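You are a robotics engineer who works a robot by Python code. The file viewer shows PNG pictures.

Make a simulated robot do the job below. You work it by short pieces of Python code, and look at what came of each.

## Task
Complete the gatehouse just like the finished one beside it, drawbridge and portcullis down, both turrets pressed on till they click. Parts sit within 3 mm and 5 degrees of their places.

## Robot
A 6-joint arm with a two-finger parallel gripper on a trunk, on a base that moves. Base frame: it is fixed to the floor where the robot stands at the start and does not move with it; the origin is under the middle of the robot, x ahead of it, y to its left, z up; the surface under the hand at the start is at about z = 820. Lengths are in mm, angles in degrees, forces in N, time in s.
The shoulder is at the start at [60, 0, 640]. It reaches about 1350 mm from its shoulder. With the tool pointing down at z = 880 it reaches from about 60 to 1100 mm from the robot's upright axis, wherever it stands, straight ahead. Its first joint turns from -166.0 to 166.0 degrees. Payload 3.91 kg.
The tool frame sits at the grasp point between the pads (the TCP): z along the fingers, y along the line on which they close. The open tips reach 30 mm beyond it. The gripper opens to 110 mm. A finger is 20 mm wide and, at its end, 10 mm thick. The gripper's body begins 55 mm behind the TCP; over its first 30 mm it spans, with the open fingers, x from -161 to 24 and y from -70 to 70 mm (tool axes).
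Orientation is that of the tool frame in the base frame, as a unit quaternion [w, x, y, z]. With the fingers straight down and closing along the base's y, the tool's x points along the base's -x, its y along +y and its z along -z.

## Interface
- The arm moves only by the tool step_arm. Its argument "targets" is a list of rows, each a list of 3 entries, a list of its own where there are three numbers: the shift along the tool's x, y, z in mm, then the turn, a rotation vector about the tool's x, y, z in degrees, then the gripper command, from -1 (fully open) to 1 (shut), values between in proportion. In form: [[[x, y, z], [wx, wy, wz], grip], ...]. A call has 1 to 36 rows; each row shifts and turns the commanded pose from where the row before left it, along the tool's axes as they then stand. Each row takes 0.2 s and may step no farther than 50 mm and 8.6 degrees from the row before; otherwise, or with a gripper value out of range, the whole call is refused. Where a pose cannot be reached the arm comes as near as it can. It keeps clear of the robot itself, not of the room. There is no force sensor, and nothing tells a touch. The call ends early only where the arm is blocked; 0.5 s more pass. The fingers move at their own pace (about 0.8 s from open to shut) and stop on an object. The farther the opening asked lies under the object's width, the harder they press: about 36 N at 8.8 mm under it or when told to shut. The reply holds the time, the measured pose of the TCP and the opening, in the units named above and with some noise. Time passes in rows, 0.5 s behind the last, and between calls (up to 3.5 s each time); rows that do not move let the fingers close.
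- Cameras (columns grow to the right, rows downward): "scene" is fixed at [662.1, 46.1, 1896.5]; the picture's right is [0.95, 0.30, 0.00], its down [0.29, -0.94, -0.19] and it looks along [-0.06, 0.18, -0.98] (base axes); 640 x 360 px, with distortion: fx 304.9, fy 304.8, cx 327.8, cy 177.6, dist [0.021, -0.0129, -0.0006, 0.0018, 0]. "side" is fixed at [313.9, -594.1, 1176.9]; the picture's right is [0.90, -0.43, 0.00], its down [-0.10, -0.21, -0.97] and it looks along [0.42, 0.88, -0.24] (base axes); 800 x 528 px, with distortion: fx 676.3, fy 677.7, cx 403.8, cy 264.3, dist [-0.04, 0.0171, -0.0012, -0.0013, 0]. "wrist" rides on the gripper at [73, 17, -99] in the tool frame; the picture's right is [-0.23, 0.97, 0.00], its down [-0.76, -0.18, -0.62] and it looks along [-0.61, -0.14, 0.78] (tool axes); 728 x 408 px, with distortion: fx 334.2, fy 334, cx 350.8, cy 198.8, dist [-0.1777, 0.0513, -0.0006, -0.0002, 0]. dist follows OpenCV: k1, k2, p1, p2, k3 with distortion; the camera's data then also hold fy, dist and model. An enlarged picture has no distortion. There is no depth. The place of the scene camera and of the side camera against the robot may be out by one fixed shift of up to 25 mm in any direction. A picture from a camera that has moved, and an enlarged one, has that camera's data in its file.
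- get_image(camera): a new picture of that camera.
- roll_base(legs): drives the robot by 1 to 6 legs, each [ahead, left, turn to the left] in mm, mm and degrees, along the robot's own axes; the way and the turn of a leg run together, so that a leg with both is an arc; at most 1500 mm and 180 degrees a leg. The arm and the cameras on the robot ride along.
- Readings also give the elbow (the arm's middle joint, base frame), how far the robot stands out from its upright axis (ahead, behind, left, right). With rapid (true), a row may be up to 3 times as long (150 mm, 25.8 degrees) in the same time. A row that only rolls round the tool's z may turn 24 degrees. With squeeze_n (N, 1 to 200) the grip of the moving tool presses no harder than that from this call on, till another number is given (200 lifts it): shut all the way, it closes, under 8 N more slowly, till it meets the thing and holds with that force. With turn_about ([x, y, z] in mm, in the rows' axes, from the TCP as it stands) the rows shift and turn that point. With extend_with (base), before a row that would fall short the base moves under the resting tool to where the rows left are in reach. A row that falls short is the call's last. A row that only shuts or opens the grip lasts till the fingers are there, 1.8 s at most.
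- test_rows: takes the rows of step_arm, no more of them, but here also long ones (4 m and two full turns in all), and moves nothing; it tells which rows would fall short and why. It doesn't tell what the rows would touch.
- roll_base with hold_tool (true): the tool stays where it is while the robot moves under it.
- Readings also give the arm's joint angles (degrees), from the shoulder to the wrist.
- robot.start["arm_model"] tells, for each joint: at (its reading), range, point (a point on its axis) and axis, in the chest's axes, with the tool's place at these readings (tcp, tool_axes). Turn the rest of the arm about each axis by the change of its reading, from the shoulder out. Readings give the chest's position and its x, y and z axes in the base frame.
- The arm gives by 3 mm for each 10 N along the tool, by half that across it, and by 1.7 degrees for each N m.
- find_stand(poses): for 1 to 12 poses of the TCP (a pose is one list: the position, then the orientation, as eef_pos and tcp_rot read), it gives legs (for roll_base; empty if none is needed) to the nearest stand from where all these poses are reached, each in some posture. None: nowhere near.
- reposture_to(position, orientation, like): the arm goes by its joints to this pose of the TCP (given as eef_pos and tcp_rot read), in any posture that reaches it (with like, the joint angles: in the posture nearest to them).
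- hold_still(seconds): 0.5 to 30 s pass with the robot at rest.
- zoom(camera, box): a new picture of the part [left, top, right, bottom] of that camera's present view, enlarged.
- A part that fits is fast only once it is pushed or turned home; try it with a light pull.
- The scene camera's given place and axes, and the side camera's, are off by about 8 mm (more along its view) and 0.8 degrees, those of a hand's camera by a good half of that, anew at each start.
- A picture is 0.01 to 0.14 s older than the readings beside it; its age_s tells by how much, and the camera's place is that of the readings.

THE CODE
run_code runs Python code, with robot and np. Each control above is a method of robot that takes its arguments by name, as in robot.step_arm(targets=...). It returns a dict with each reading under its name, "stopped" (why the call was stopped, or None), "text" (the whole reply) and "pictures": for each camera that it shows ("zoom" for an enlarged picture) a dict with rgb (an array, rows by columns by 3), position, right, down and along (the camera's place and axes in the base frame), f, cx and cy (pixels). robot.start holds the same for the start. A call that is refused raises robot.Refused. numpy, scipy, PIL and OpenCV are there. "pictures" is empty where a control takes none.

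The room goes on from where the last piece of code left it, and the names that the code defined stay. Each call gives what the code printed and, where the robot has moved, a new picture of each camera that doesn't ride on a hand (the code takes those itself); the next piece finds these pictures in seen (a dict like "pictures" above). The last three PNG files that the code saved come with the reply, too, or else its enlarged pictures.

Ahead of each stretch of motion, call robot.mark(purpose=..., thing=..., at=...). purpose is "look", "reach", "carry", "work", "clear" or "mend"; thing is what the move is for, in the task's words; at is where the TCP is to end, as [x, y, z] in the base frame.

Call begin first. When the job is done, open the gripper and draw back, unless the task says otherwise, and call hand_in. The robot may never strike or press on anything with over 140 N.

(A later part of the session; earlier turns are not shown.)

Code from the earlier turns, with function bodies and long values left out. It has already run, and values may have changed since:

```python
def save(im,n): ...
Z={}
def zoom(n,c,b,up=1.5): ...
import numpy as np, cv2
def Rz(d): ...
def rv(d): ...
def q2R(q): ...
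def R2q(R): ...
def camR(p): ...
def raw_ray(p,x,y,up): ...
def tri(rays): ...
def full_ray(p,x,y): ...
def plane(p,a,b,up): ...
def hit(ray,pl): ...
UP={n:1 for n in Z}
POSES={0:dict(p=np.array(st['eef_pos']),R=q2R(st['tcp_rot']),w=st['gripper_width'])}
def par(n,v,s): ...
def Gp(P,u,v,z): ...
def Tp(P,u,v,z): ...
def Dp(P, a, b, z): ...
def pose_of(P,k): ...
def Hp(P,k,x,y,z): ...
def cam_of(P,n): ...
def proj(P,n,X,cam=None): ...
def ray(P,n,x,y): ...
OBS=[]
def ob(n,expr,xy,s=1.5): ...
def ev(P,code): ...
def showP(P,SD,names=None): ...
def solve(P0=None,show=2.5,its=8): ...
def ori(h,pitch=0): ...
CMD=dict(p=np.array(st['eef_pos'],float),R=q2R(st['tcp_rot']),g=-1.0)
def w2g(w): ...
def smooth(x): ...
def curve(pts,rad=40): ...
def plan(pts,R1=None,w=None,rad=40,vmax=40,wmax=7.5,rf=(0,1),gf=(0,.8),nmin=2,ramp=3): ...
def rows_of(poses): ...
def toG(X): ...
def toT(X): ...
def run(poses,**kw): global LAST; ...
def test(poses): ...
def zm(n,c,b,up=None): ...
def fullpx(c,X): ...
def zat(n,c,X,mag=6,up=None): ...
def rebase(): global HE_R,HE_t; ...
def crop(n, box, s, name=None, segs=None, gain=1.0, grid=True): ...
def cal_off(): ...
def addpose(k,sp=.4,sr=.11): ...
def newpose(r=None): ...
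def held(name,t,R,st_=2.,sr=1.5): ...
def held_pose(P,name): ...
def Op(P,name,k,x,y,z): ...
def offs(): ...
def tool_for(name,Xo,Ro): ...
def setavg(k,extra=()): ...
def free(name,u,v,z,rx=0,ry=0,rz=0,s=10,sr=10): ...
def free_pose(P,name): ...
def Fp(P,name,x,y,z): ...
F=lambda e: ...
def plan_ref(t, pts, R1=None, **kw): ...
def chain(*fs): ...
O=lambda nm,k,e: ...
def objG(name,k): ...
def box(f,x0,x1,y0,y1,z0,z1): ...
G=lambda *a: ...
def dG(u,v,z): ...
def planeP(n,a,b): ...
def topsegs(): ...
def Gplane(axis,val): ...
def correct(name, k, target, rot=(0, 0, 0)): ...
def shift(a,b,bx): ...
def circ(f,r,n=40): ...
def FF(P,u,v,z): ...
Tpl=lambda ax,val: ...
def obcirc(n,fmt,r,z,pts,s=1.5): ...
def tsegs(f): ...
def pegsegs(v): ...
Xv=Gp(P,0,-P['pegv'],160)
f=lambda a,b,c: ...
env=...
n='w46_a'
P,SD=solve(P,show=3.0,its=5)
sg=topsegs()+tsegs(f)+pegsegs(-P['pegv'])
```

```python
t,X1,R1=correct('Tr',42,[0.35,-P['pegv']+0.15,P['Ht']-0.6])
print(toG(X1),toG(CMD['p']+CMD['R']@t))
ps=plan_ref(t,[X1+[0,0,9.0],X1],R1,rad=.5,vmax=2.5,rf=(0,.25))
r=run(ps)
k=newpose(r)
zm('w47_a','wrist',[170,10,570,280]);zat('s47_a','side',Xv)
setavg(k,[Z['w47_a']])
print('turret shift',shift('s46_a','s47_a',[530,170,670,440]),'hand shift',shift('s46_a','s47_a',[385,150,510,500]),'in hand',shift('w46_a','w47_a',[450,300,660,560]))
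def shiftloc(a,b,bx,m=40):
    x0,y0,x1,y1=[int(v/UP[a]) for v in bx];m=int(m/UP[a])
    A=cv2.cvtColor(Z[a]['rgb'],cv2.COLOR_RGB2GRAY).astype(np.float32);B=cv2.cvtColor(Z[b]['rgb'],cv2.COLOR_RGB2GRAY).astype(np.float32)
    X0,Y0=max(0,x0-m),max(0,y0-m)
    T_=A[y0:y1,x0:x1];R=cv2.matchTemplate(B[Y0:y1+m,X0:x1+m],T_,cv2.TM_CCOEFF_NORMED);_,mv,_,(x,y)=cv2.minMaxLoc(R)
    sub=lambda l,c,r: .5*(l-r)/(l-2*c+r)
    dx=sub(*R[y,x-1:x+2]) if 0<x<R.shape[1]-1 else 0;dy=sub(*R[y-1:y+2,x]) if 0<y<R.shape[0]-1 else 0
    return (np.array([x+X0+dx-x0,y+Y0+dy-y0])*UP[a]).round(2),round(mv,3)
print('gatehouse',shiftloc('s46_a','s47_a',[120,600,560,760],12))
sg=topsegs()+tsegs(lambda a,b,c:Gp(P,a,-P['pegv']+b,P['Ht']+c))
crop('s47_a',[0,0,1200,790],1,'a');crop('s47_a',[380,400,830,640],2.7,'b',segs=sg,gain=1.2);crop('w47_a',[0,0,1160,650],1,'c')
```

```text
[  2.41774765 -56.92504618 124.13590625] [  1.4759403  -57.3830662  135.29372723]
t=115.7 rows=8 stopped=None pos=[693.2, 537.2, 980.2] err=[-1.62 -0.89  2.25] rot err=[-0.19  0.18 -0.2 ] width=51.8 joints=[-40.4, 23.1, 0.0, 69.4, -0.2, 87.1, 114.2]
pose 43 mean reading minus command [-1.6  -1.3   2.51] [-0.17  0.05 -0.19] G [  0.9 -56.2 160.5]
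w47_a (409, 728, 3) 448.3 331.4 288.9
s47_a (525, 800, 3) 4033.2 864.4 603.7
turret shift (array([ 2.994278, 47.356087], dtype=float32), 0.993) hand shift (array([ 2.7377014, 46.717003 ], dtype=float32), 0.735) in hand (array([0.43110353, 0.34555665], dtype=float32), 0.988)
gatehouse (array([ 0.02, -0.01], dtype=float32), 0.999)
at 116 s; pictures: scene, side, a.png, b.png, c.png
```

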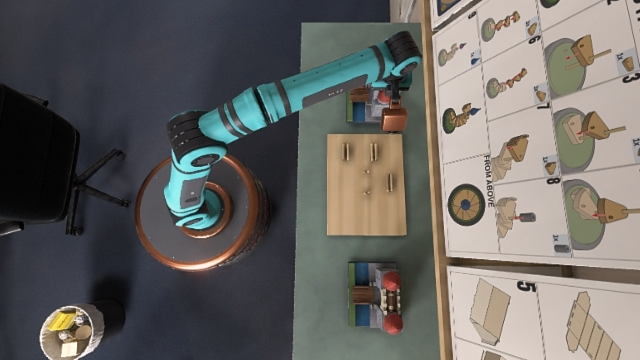

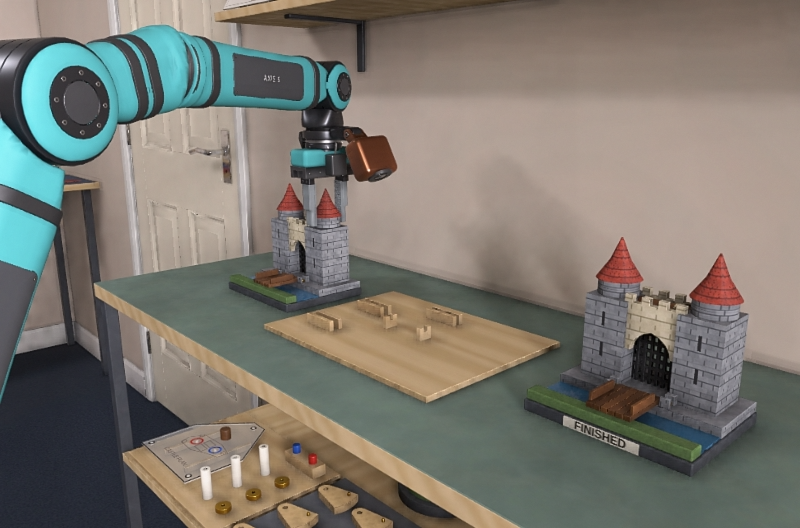

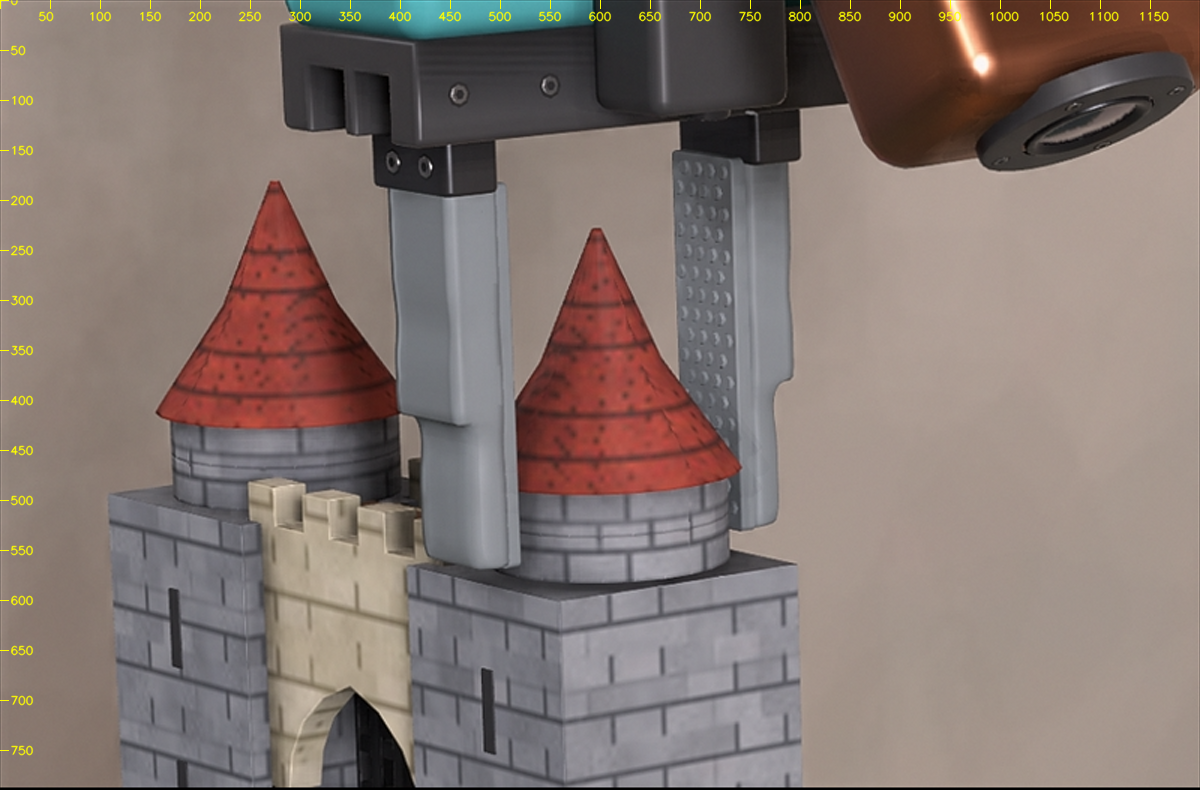

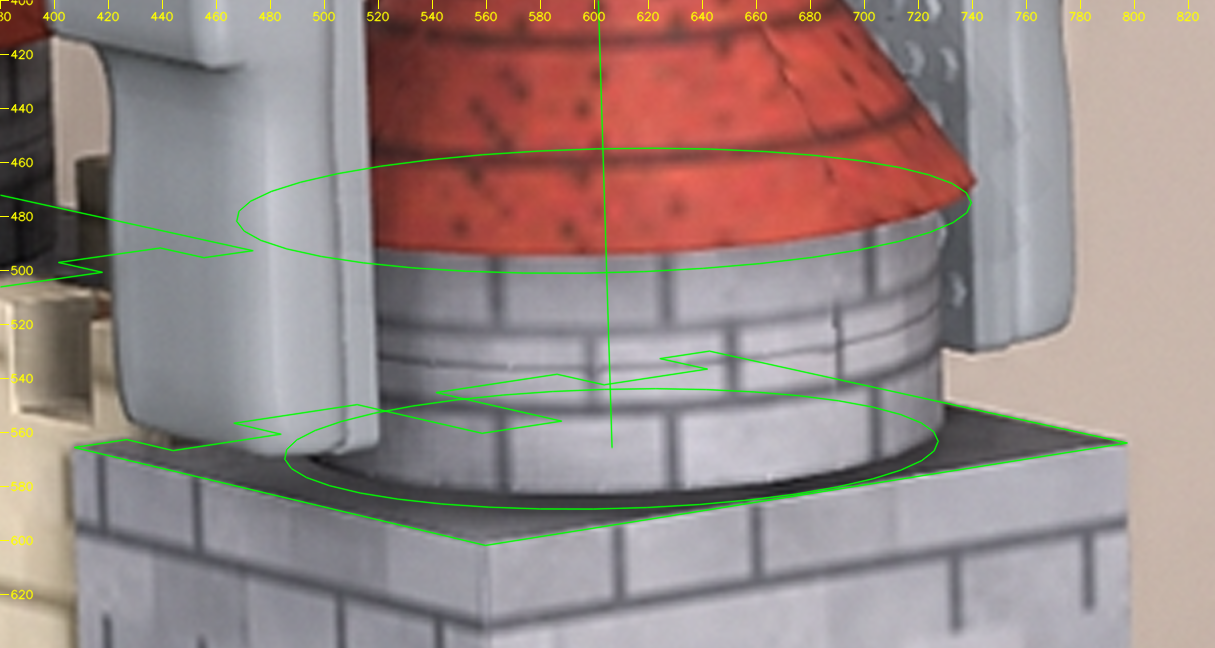

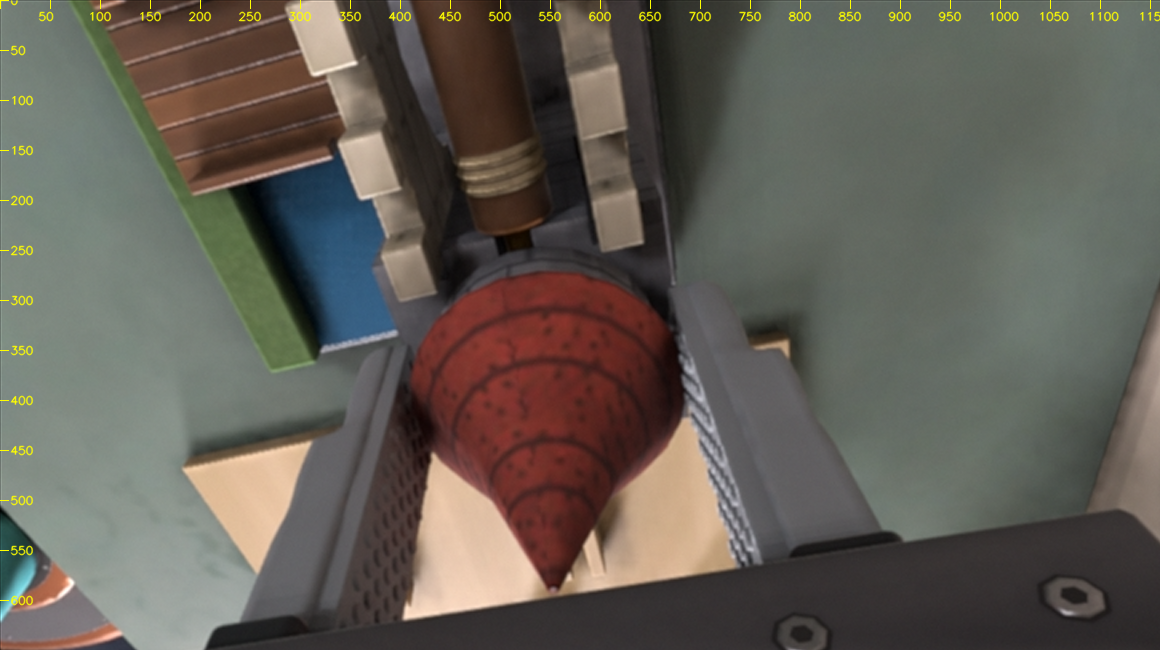

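```python
robot.mark(purpose='work',thing='press the right turret on till it clicks',at=[float(x) for x in POSES[43]['p']-[0,0,1.3]])
Xs=CMD['p'].copy()
ps=plan([Xs-[0,0,14.0]],vmax=2.5)
ps+=[ps[-1]]
r=run(ps)
k=newpose(r)
zm('w48_a','wrist',[170,10,570,280]);zat('s48_a','side',Xv)
setavg(k,[Z['w48_a']])
print('turret shift',shiftloc('s47_a','s48_a',[540,220,660,570]),'hand shift',shiftloc('s47_a','s48_a',[290,50,600,190]),'in hand',shiftloc('w47_a','w48_a',[450,300,660,560]))
print('gatehouse',shiftloc('s46_a','s48_a',[120,600,560,760],12),'left turret',shiftloc('s46_a','s48_a',[170,190,380,470],12))
crop('s48_a',[0,0,1200,790],1,'a');crop('s48_a',[380,400,830,640],2.7,'b',segs=sg,gain=1.2);crop('w48_a',[0,0,1160,650],1,'c')
```

```text
t=117.8 rows=10 stopped=None pos=[691.3, 536.3, 979.4] err=[-3.52 -1.79 15.45] rot err=[-0.19  0.18 -0.2 ] width=51.8 joints=[-40.4, 23.3, 0.0, 69.4, -0.2, 86.9, 114.1]
pose 44 mean reading minus command [-2.57 -1.97 15.34] [-0.14  0.11 -0.14] G [ -0.2 -56.6 159.3]
w48_a (409, 728, 3) 448.3 331.4 288.9
s48_a (525, 800, 3) 4033.2 864.4 603.7
turret shift (array([-1.9 ,  4.71], dtype=float32), 0.987) hand shift (array([-3.19,  6.66], dtype=float32), 0.99) in hand (array([1.27, 0.76], dtype=float32), 0.996)
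gatehouse (array([ 0.13, -0.05], dtype=float32), 0.998) left turret (array([0.06, 0.05], dtype=float32), 0.99)
at 118 s; pictures: scene, side, a.png, b.png, c.png
```

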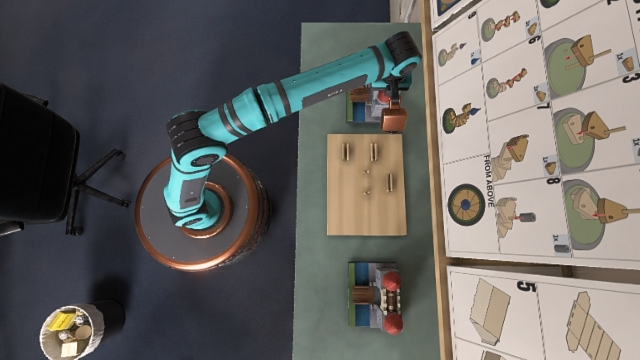

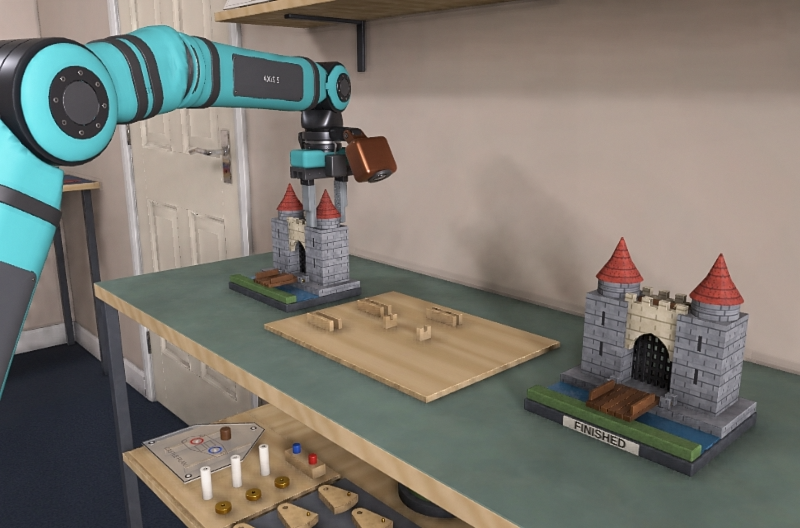

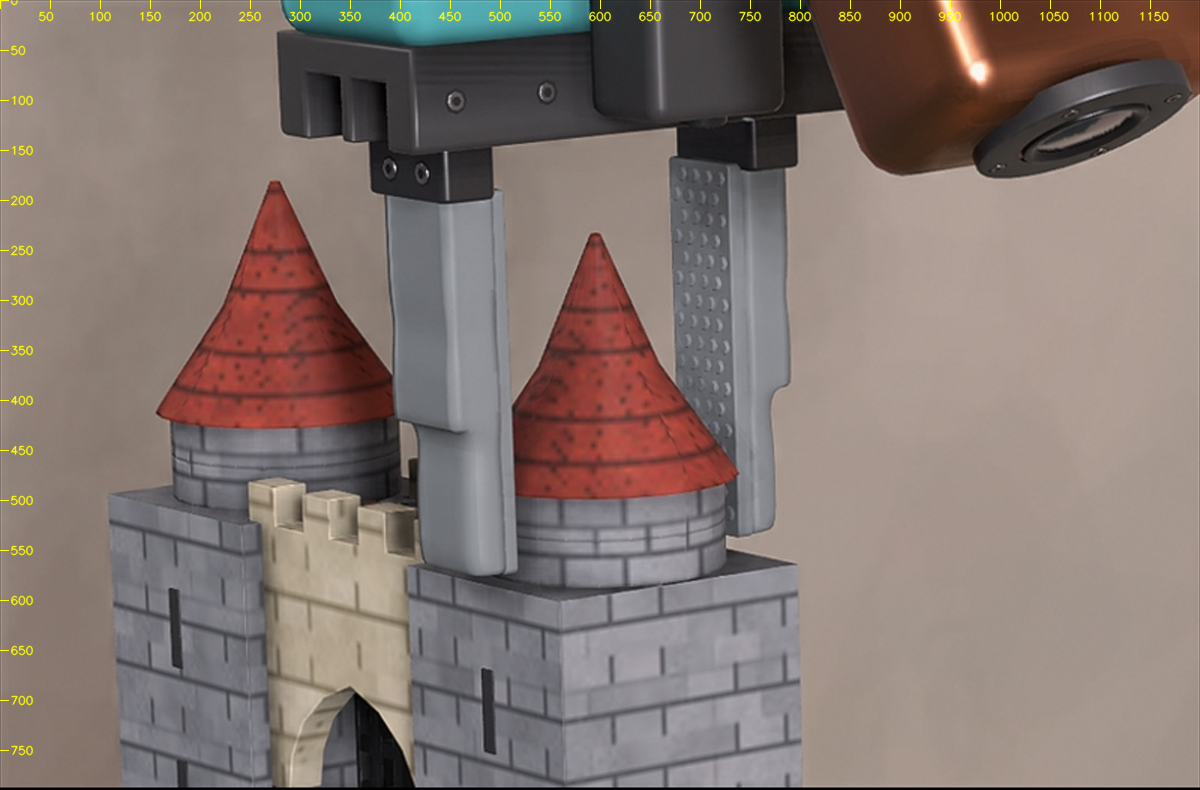

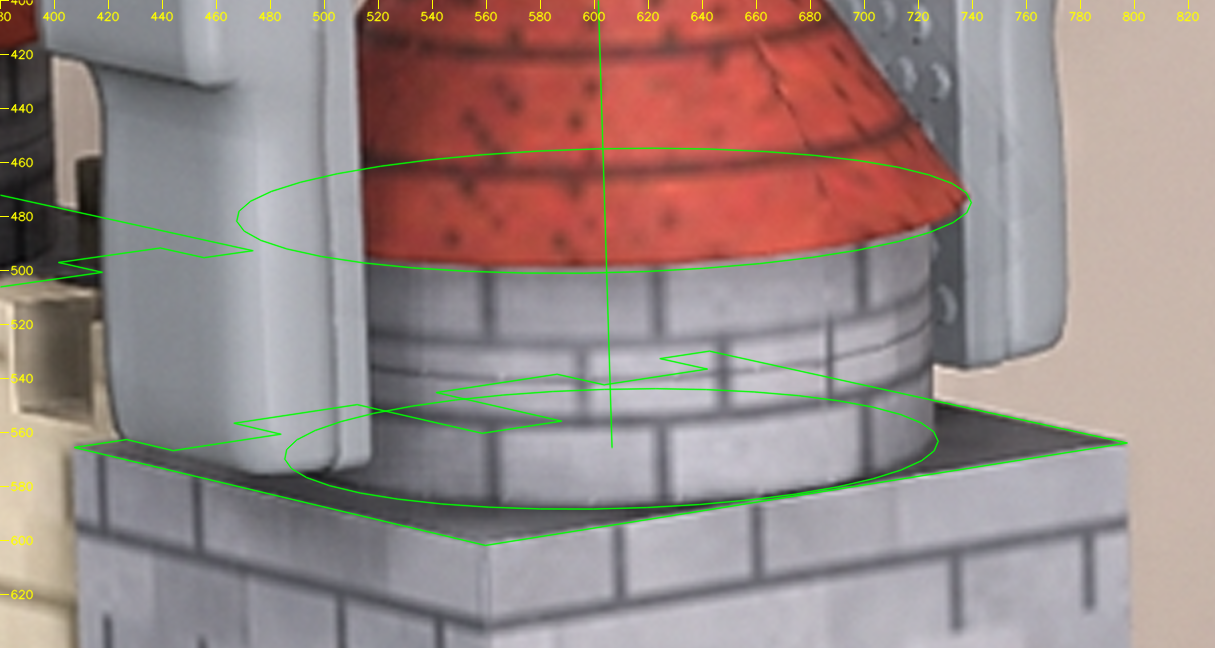

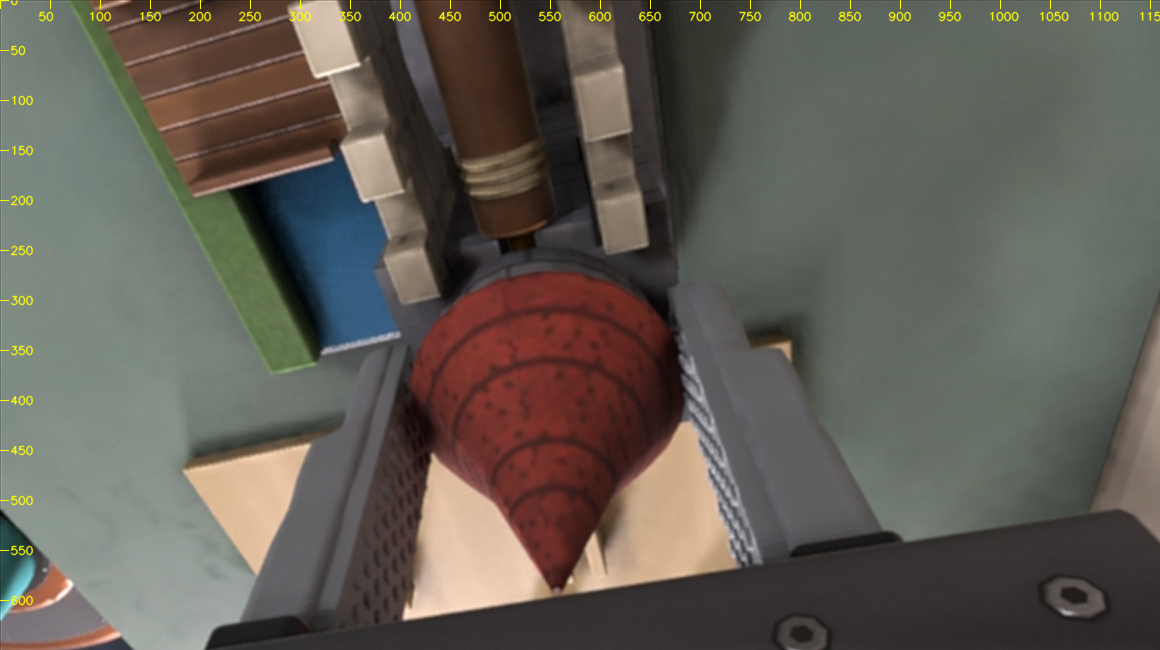

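```python
robot.mark(purpose='work',thing='check the right turret with a light pull',at=[float(x) for x in POSES[44]['p']+[0,0,2]])
ps=plan([CMD['p']+[-0.6,-0.3,13.4]],vmax=4)
r=run(ps)
r=run([ps[-1]]*3,squeeze_n=1.5)
k=newpose(r)
zm('w49_a','wrist',[170,10,570,280]);zat('s49_a','side',Xv)
setavg(k,[Z['w49_a']])
print('turret shift',shiftloc('s48_a','s49_a',[540,220,660,570]),'hand shift',shiftloc('s48_a','s49_a',[290,50,600,190]),'in hand',shiftloc('w48_a','w49_a',[450,300,660,560]))
print('gatehouse',shiftloc('s46_a','s49_a',[120,600,560,760],12),'left turret',shiftloc('s46_a','s49_a',[170,190,380,470],12))
crop('s49_a',[0,0,1200,790],1,'a');crop('s49_a',[380,400,830,640],2.7,'b',segs=sg,gain=1.2)
```

```text
t=119.3 rows=6 stopped=None pos=[691.3, 536.4, 979.4] err=[-2.92 -1.39  2.05] rot err=[-0.19  0.18 -0.2 ] width=51.8 joints=[-40.4, 23.1, 0.0, 69.6, -0.2, 86.9, 114.2]
t=120.2 rows=3 stopped=None pos=[691.4, 536.3, 979.4] err=[-2.82 -1.49  2.05] rot err=[ 0.2   0.32 -0.2 ] width=53.5 joints=[-40.3, 23.0, 0.0, 69.7, 0.1, 86.7, 114.0]
pose 45 mean reading minus command [-2.75 -1.36  1.79] [ 0.22  0.26 -0.16] G [ -0.9 -56.  159.1]
w49_a (409, 728, 3) 448.3 331.4 288.9
s49_a (525, 800, 3) 4033.2 864.4 603.7
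turret shift (array([ 0.17, -0.13], dtype=float32), 0.997) hand shift (array([-0.54,  0.46], dtype=float32), 0.95) in hand (array([-0.21, -0.06], dtype=float32), 0.998)
gatehouse (array([ 0.14, -0.09], dtype=float32), 0.997) left turret (array([0.05, 0.07], dtype=float32), 0.989)
at 120 s; pictures: scene, side, s49_a.png, a.png, b.png
```

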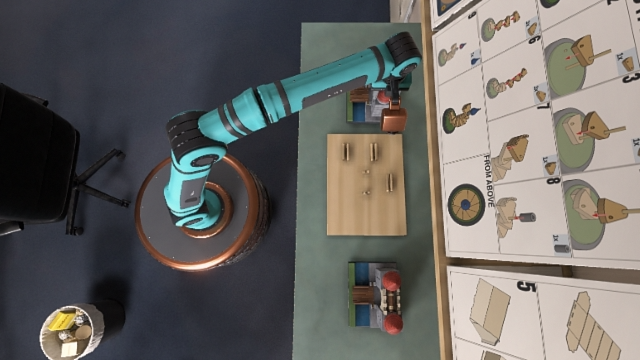

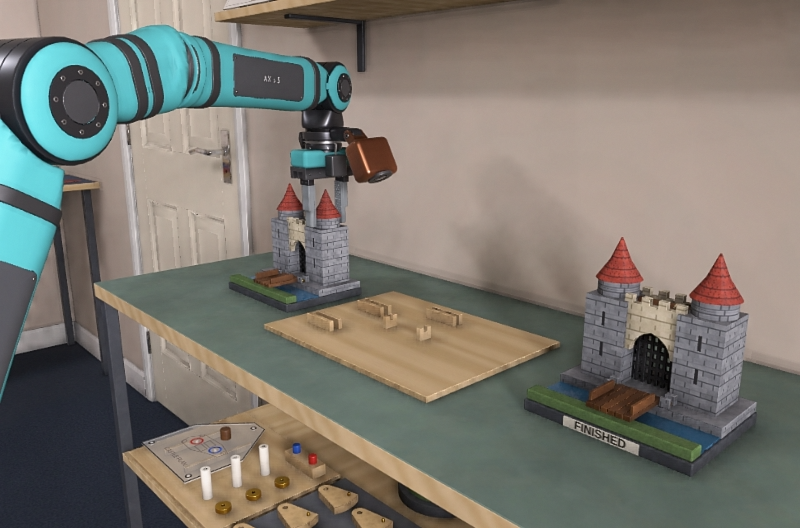

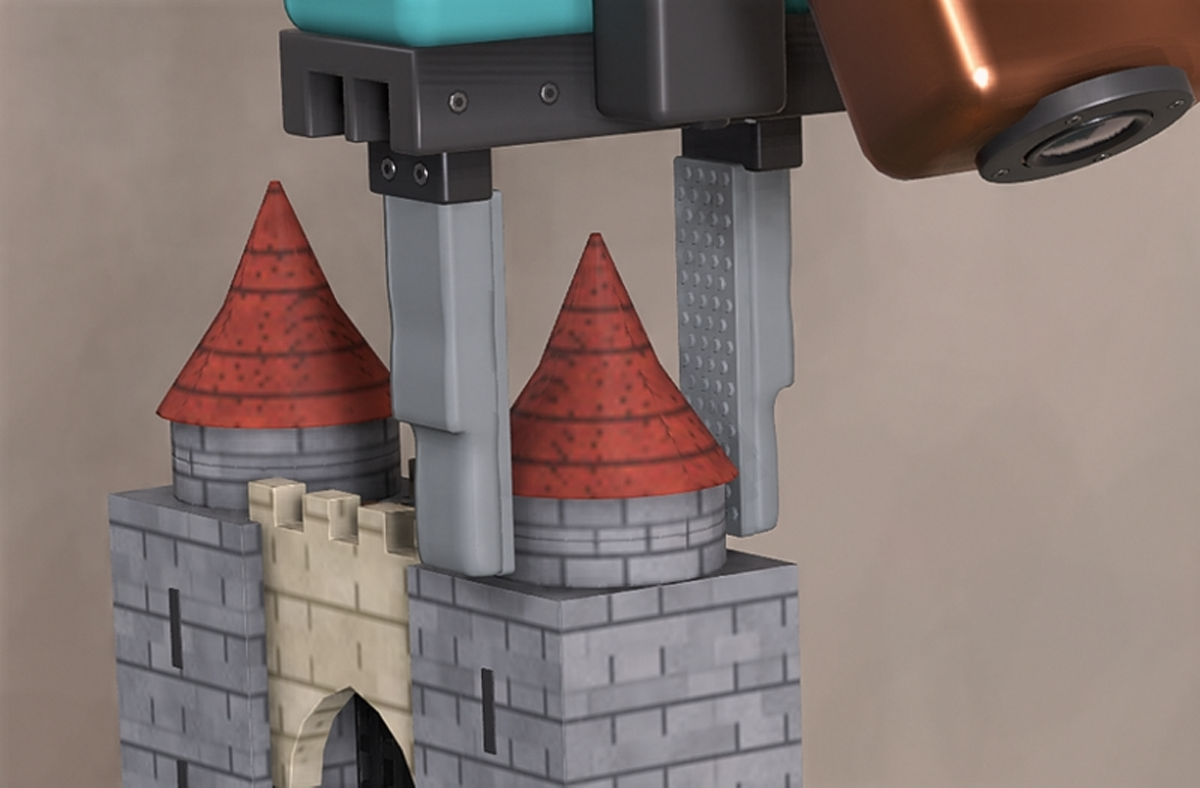

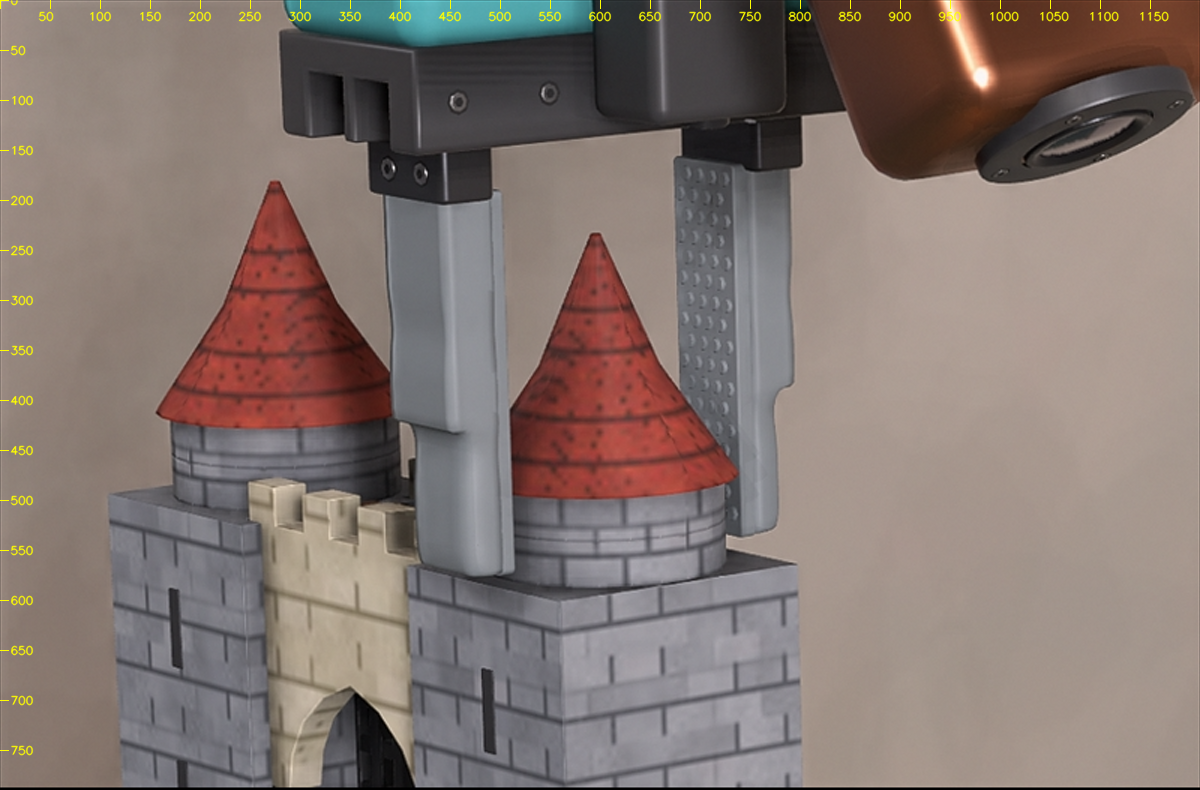

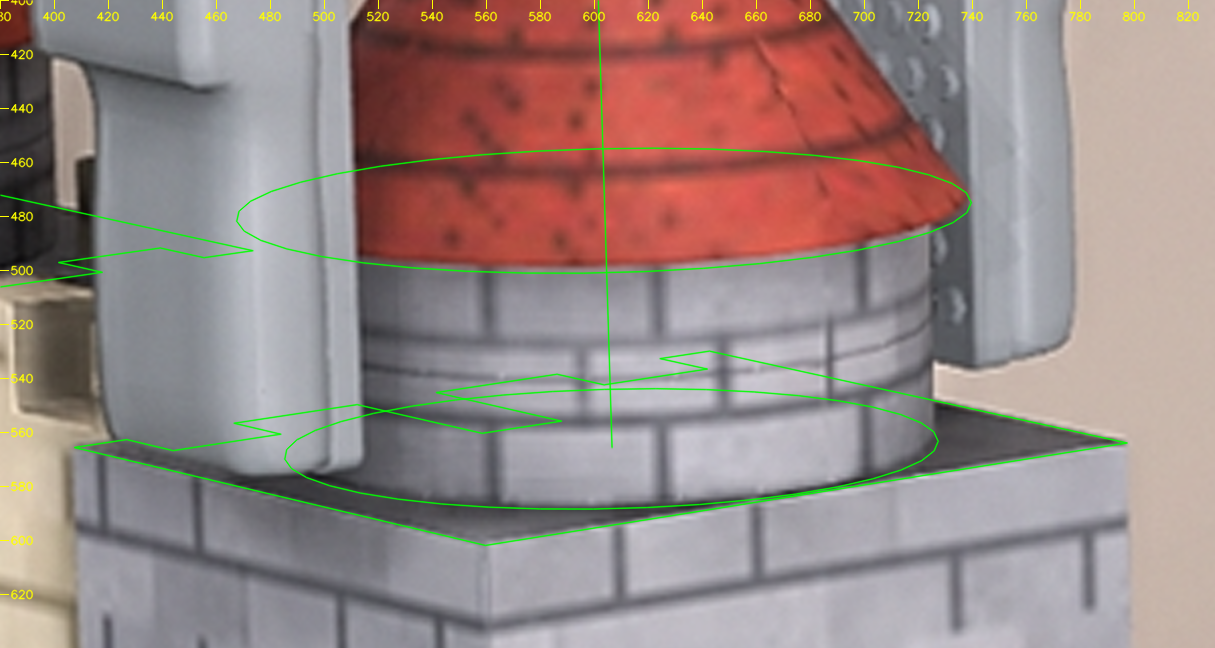

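```python
for k in range(33,46):
    d=POSES[k];print(k,toG(d['p']).round(1),(d['p']-d['cmd'][0]).round(2),d['w'])
ps=plan([CMD['p']+[-0.5,-0.25,4.0]],vmax=1.0,ramp=1)
r=run(ps)
k=newpose(r)
zm('w50_a','wrist',[170,10,570,280]);zat('s50_a','side',Xv)
setavg(k,[Z['w50_a']])
print('turret shift',shiftloc('s49_a','s50_a',[540,220,660,570]),'hand shift',shiftloc('s49_a','s50_a',[290,50,600,190]),'in hand',shiftloc('w49_a','w50_a',[450,300,660,560]))
print('gatehouse',shiftloc('s46_a','s50_a',[120,600,560,760],12),'left turret',shiftloc('s46_a','s50_a',[170,190,380,470],12))
crop('s50_a',[0,0,1200,790],1,'a');crop('s50_a',[380,400,830,640],2.7,'b',segs=sg,gain=1.2)
```

```text
33 [ -0.8  57.6 160.3] [-1.85 -0.66  2.65] 52.3
34 [ -1.   56.6 159.7] [-2.23 -1.86  9.55] 52.3
35 [ -0.4  58.3 165.3] [-2.13 -0.02  1.1 ] 53.2
36 [ -0.4  58.  171.8] [-2.05 -0.28  0.8 ] 52.2
37 [-1.00e-01  5.90e+01  1.63e+02] [-2.31  0.23 15.07] 52.2
38 [  0.8  58.6 164.4] [-1.31  0.16 -0.77] 53.2
39 [  1.2  57.8 165.6] [-0.65 -0.49  0.45] 68.1
40 [-140.3 -373.5   41.9] [-4.56 -1.46  1.2 ] 68.1
41 [-136.5 -372.8   42.1] [-2.99  0.21  1.4 ] 51.8
42 [  0.6 -56.1 169.1] [-1.2  -0.69 -0.  ] 51.8
43 [  0.9 -56.2 160.5] [-1.6  -1.3   2.51] 51.8
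44 [ -0.2 -56.6 159.3] [-2.57 -1.97 15.34] 51.8
45 [ -0.9 -56.  159.1] [-2.75 -1.36  1.79] 53.5
t=121.4 rows=5 stopped=None pos=[691.4, 536.3, 979.5] err=[-2.32 -1.24 -1.85] rot err=[ 0.18  0.48 -0.2 ] width=53.5 joints=[-40.3, 23.0, 0.0, 69.6, 0.2, 86.9, 114.0]
pose 46 mean reading minus command [-2.27 -1.12 -2.1 ] [ 0.21  0.4  -0.15] G [ -0.9 -56.1 159.2]
w50_a (409, 728, 3) 448.3 331.4 288.9
s50_a (525, 800, 3) 4033.2 864.4 603.7
turret shift (array([ 0.02, -0.01], dtype=float32), 0.999) hand shift (array([ 1.02, -0.71], dtype=float32), 0.985) in hand (array([-0.12, -0.31], dtype=float32), 0.999)
gatehouse (array([ 0.16, -0.1 ], dtype=float32), 0.997) left turret (array([0.06, 0.07], dtype=float32), 0.99)
at 121 s; pictures: scene, side, s50_a.png, a.png, b.png
```

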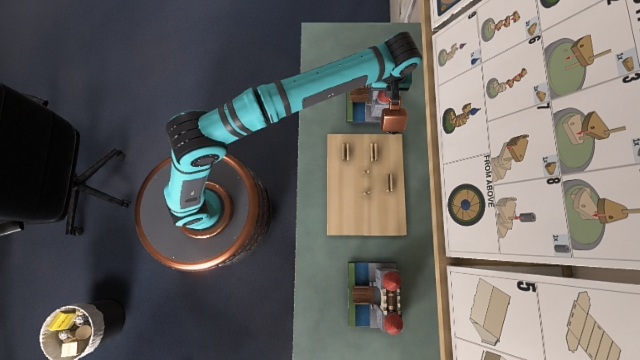

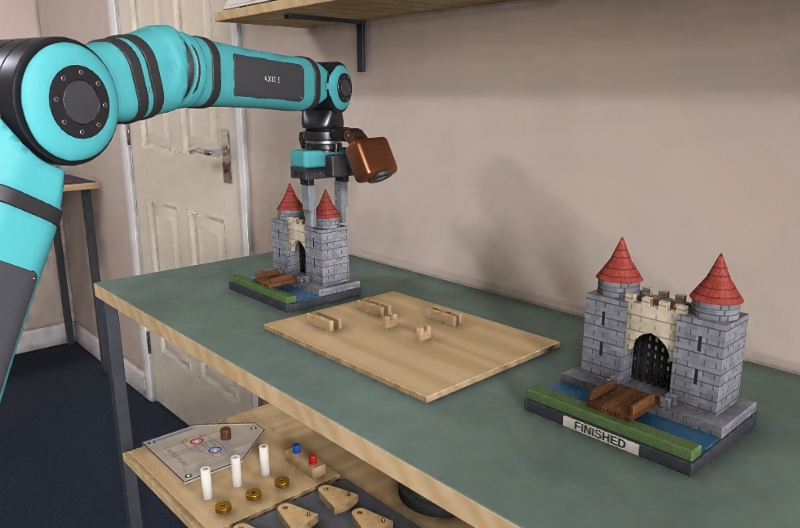

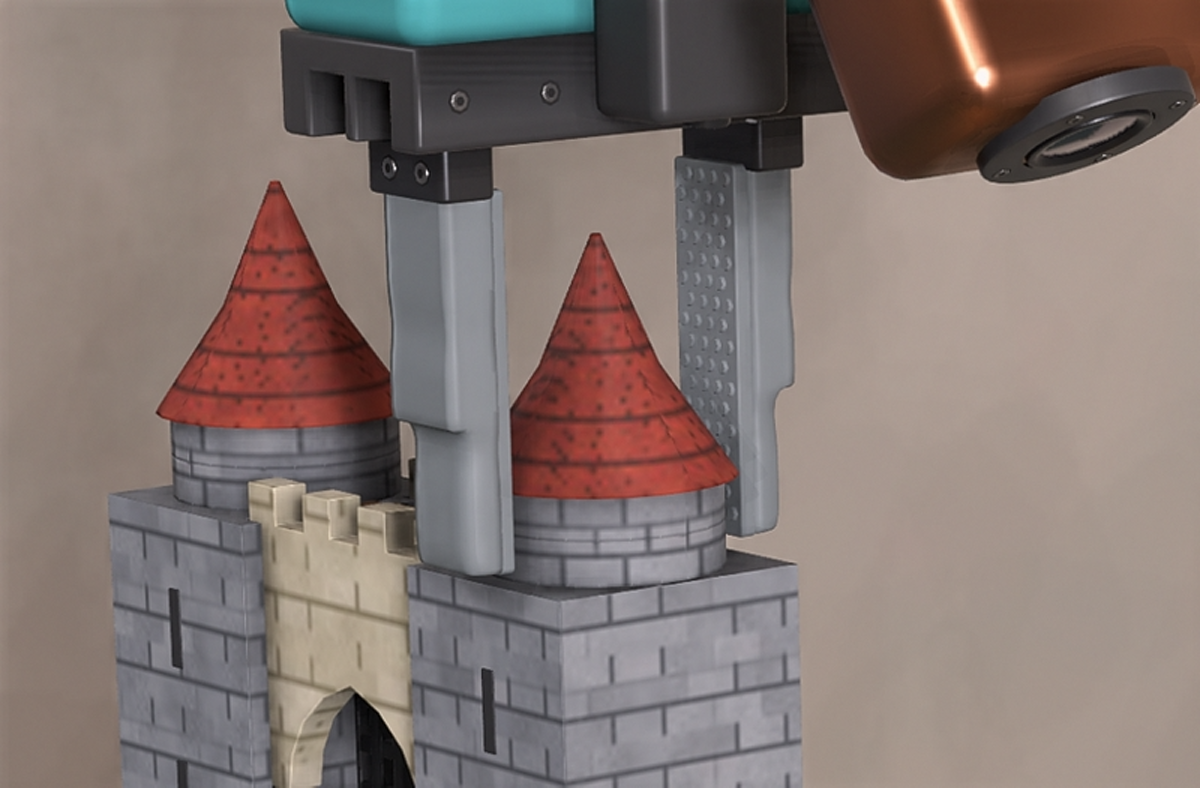

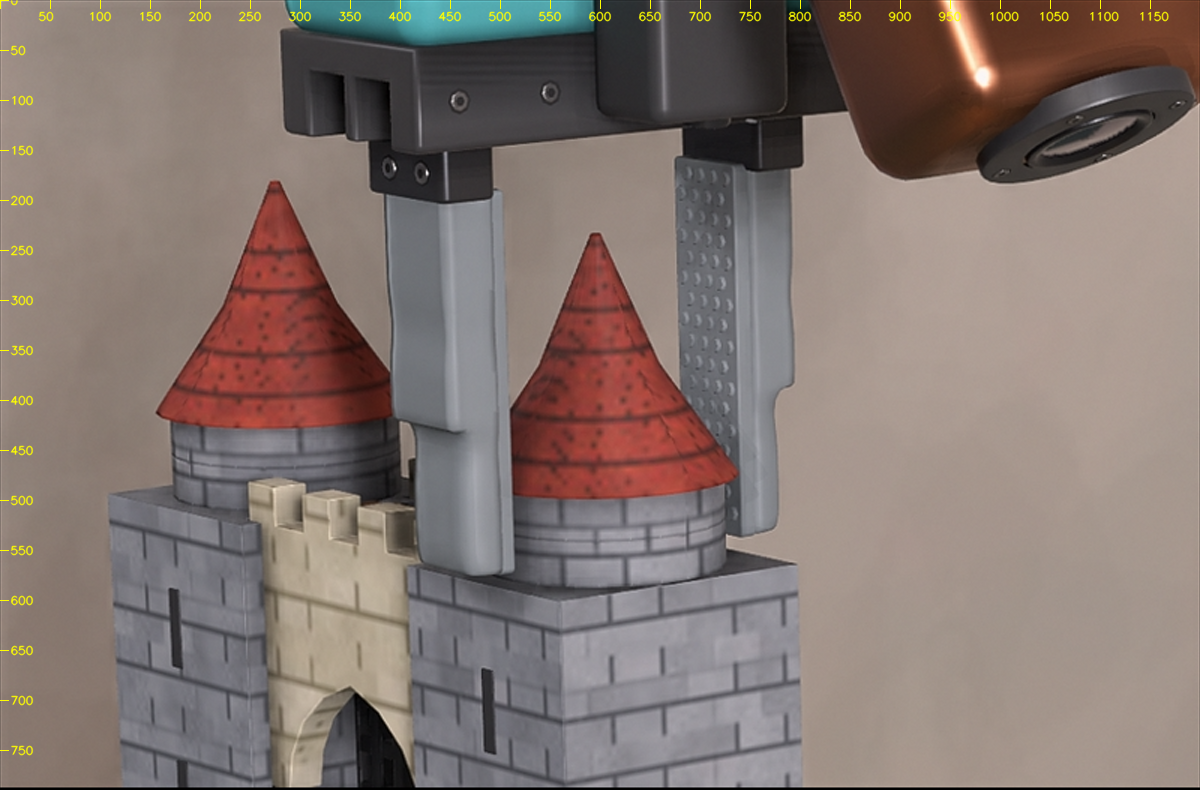

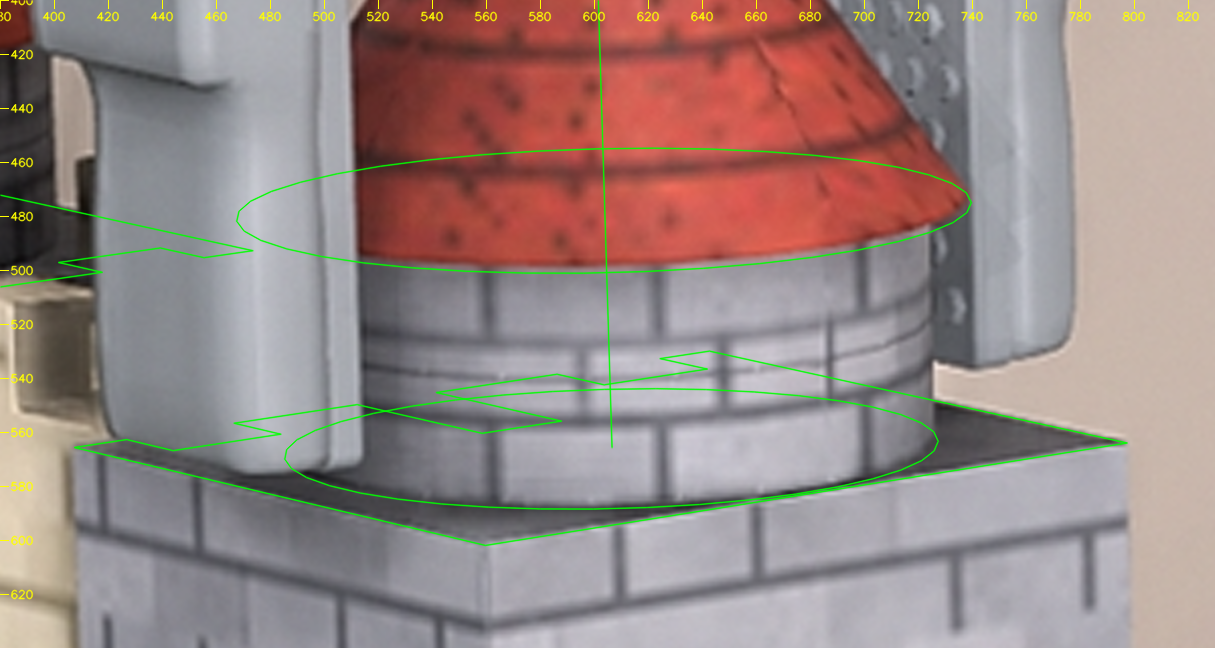

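```python
Xe=Gp(P,-110,-170,215)
robot.mark(purpose='clear',thing='right turret',at=[float(x) for x in Xe])
r=run([(CMD['p'].copy(),CMD['R'].copy(),w2g(68))])
k=newpose(r)
zm('w51_a','wrist',[170,10,570,280]);zat('s51_a','side',Xv)
setavg(k,[Z['w51_a']])
print('turret shift',shiftloc('s50_a','s51_a',[540,220,660,570]),'hand shift',shiftloc('s50_a','s51_a',[420,50,600,130]))
print('gatehouse',shiftloc('s46_a','s51_a',[120,600,560,760],12),'left turret',shiftloc('s46_a','s51_a',[170,190,340,470],12))
crop('s51_a',[0,0,1200,790],1,'a');crop('w51_a',[0,0,1160,650],1,'b')
```

```text
t=122.1 rows=1 stopped=None pos=[693.0, 536.7, 981.9] err=[-0.72 -0.84  0.55] rot err=[ 0.25 -0.   -0.2 ] width=67.8 joints=[-40.3, 22.9, 0.0, 69.5, 0.0, 86.7, 114.0]
pose 47 mean reading minus command [-0.98 -0.37  0.68] [ 0.26  0.01 -0.22] G [  0.5 -55.7 162. ]
w51_a (409, 728, 3) 448.3 331.4 288.9
s51_a (525, 800, 3) 4033.2 864.4 603.7
turret shift (array([-0.09,  0.01], dtype=float32), 0.994) hand shift (array([  0.65, -12.46], dtype=float32), 0.914)
gatehouse (array([ 0.16, -0.09], dtype=float32), 0.993) left turret (array([0.01, 0.12], dtype=float32), 0.931)
at 122 s; pictures: scene, side, s51_a.png, a.png, b.png
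```

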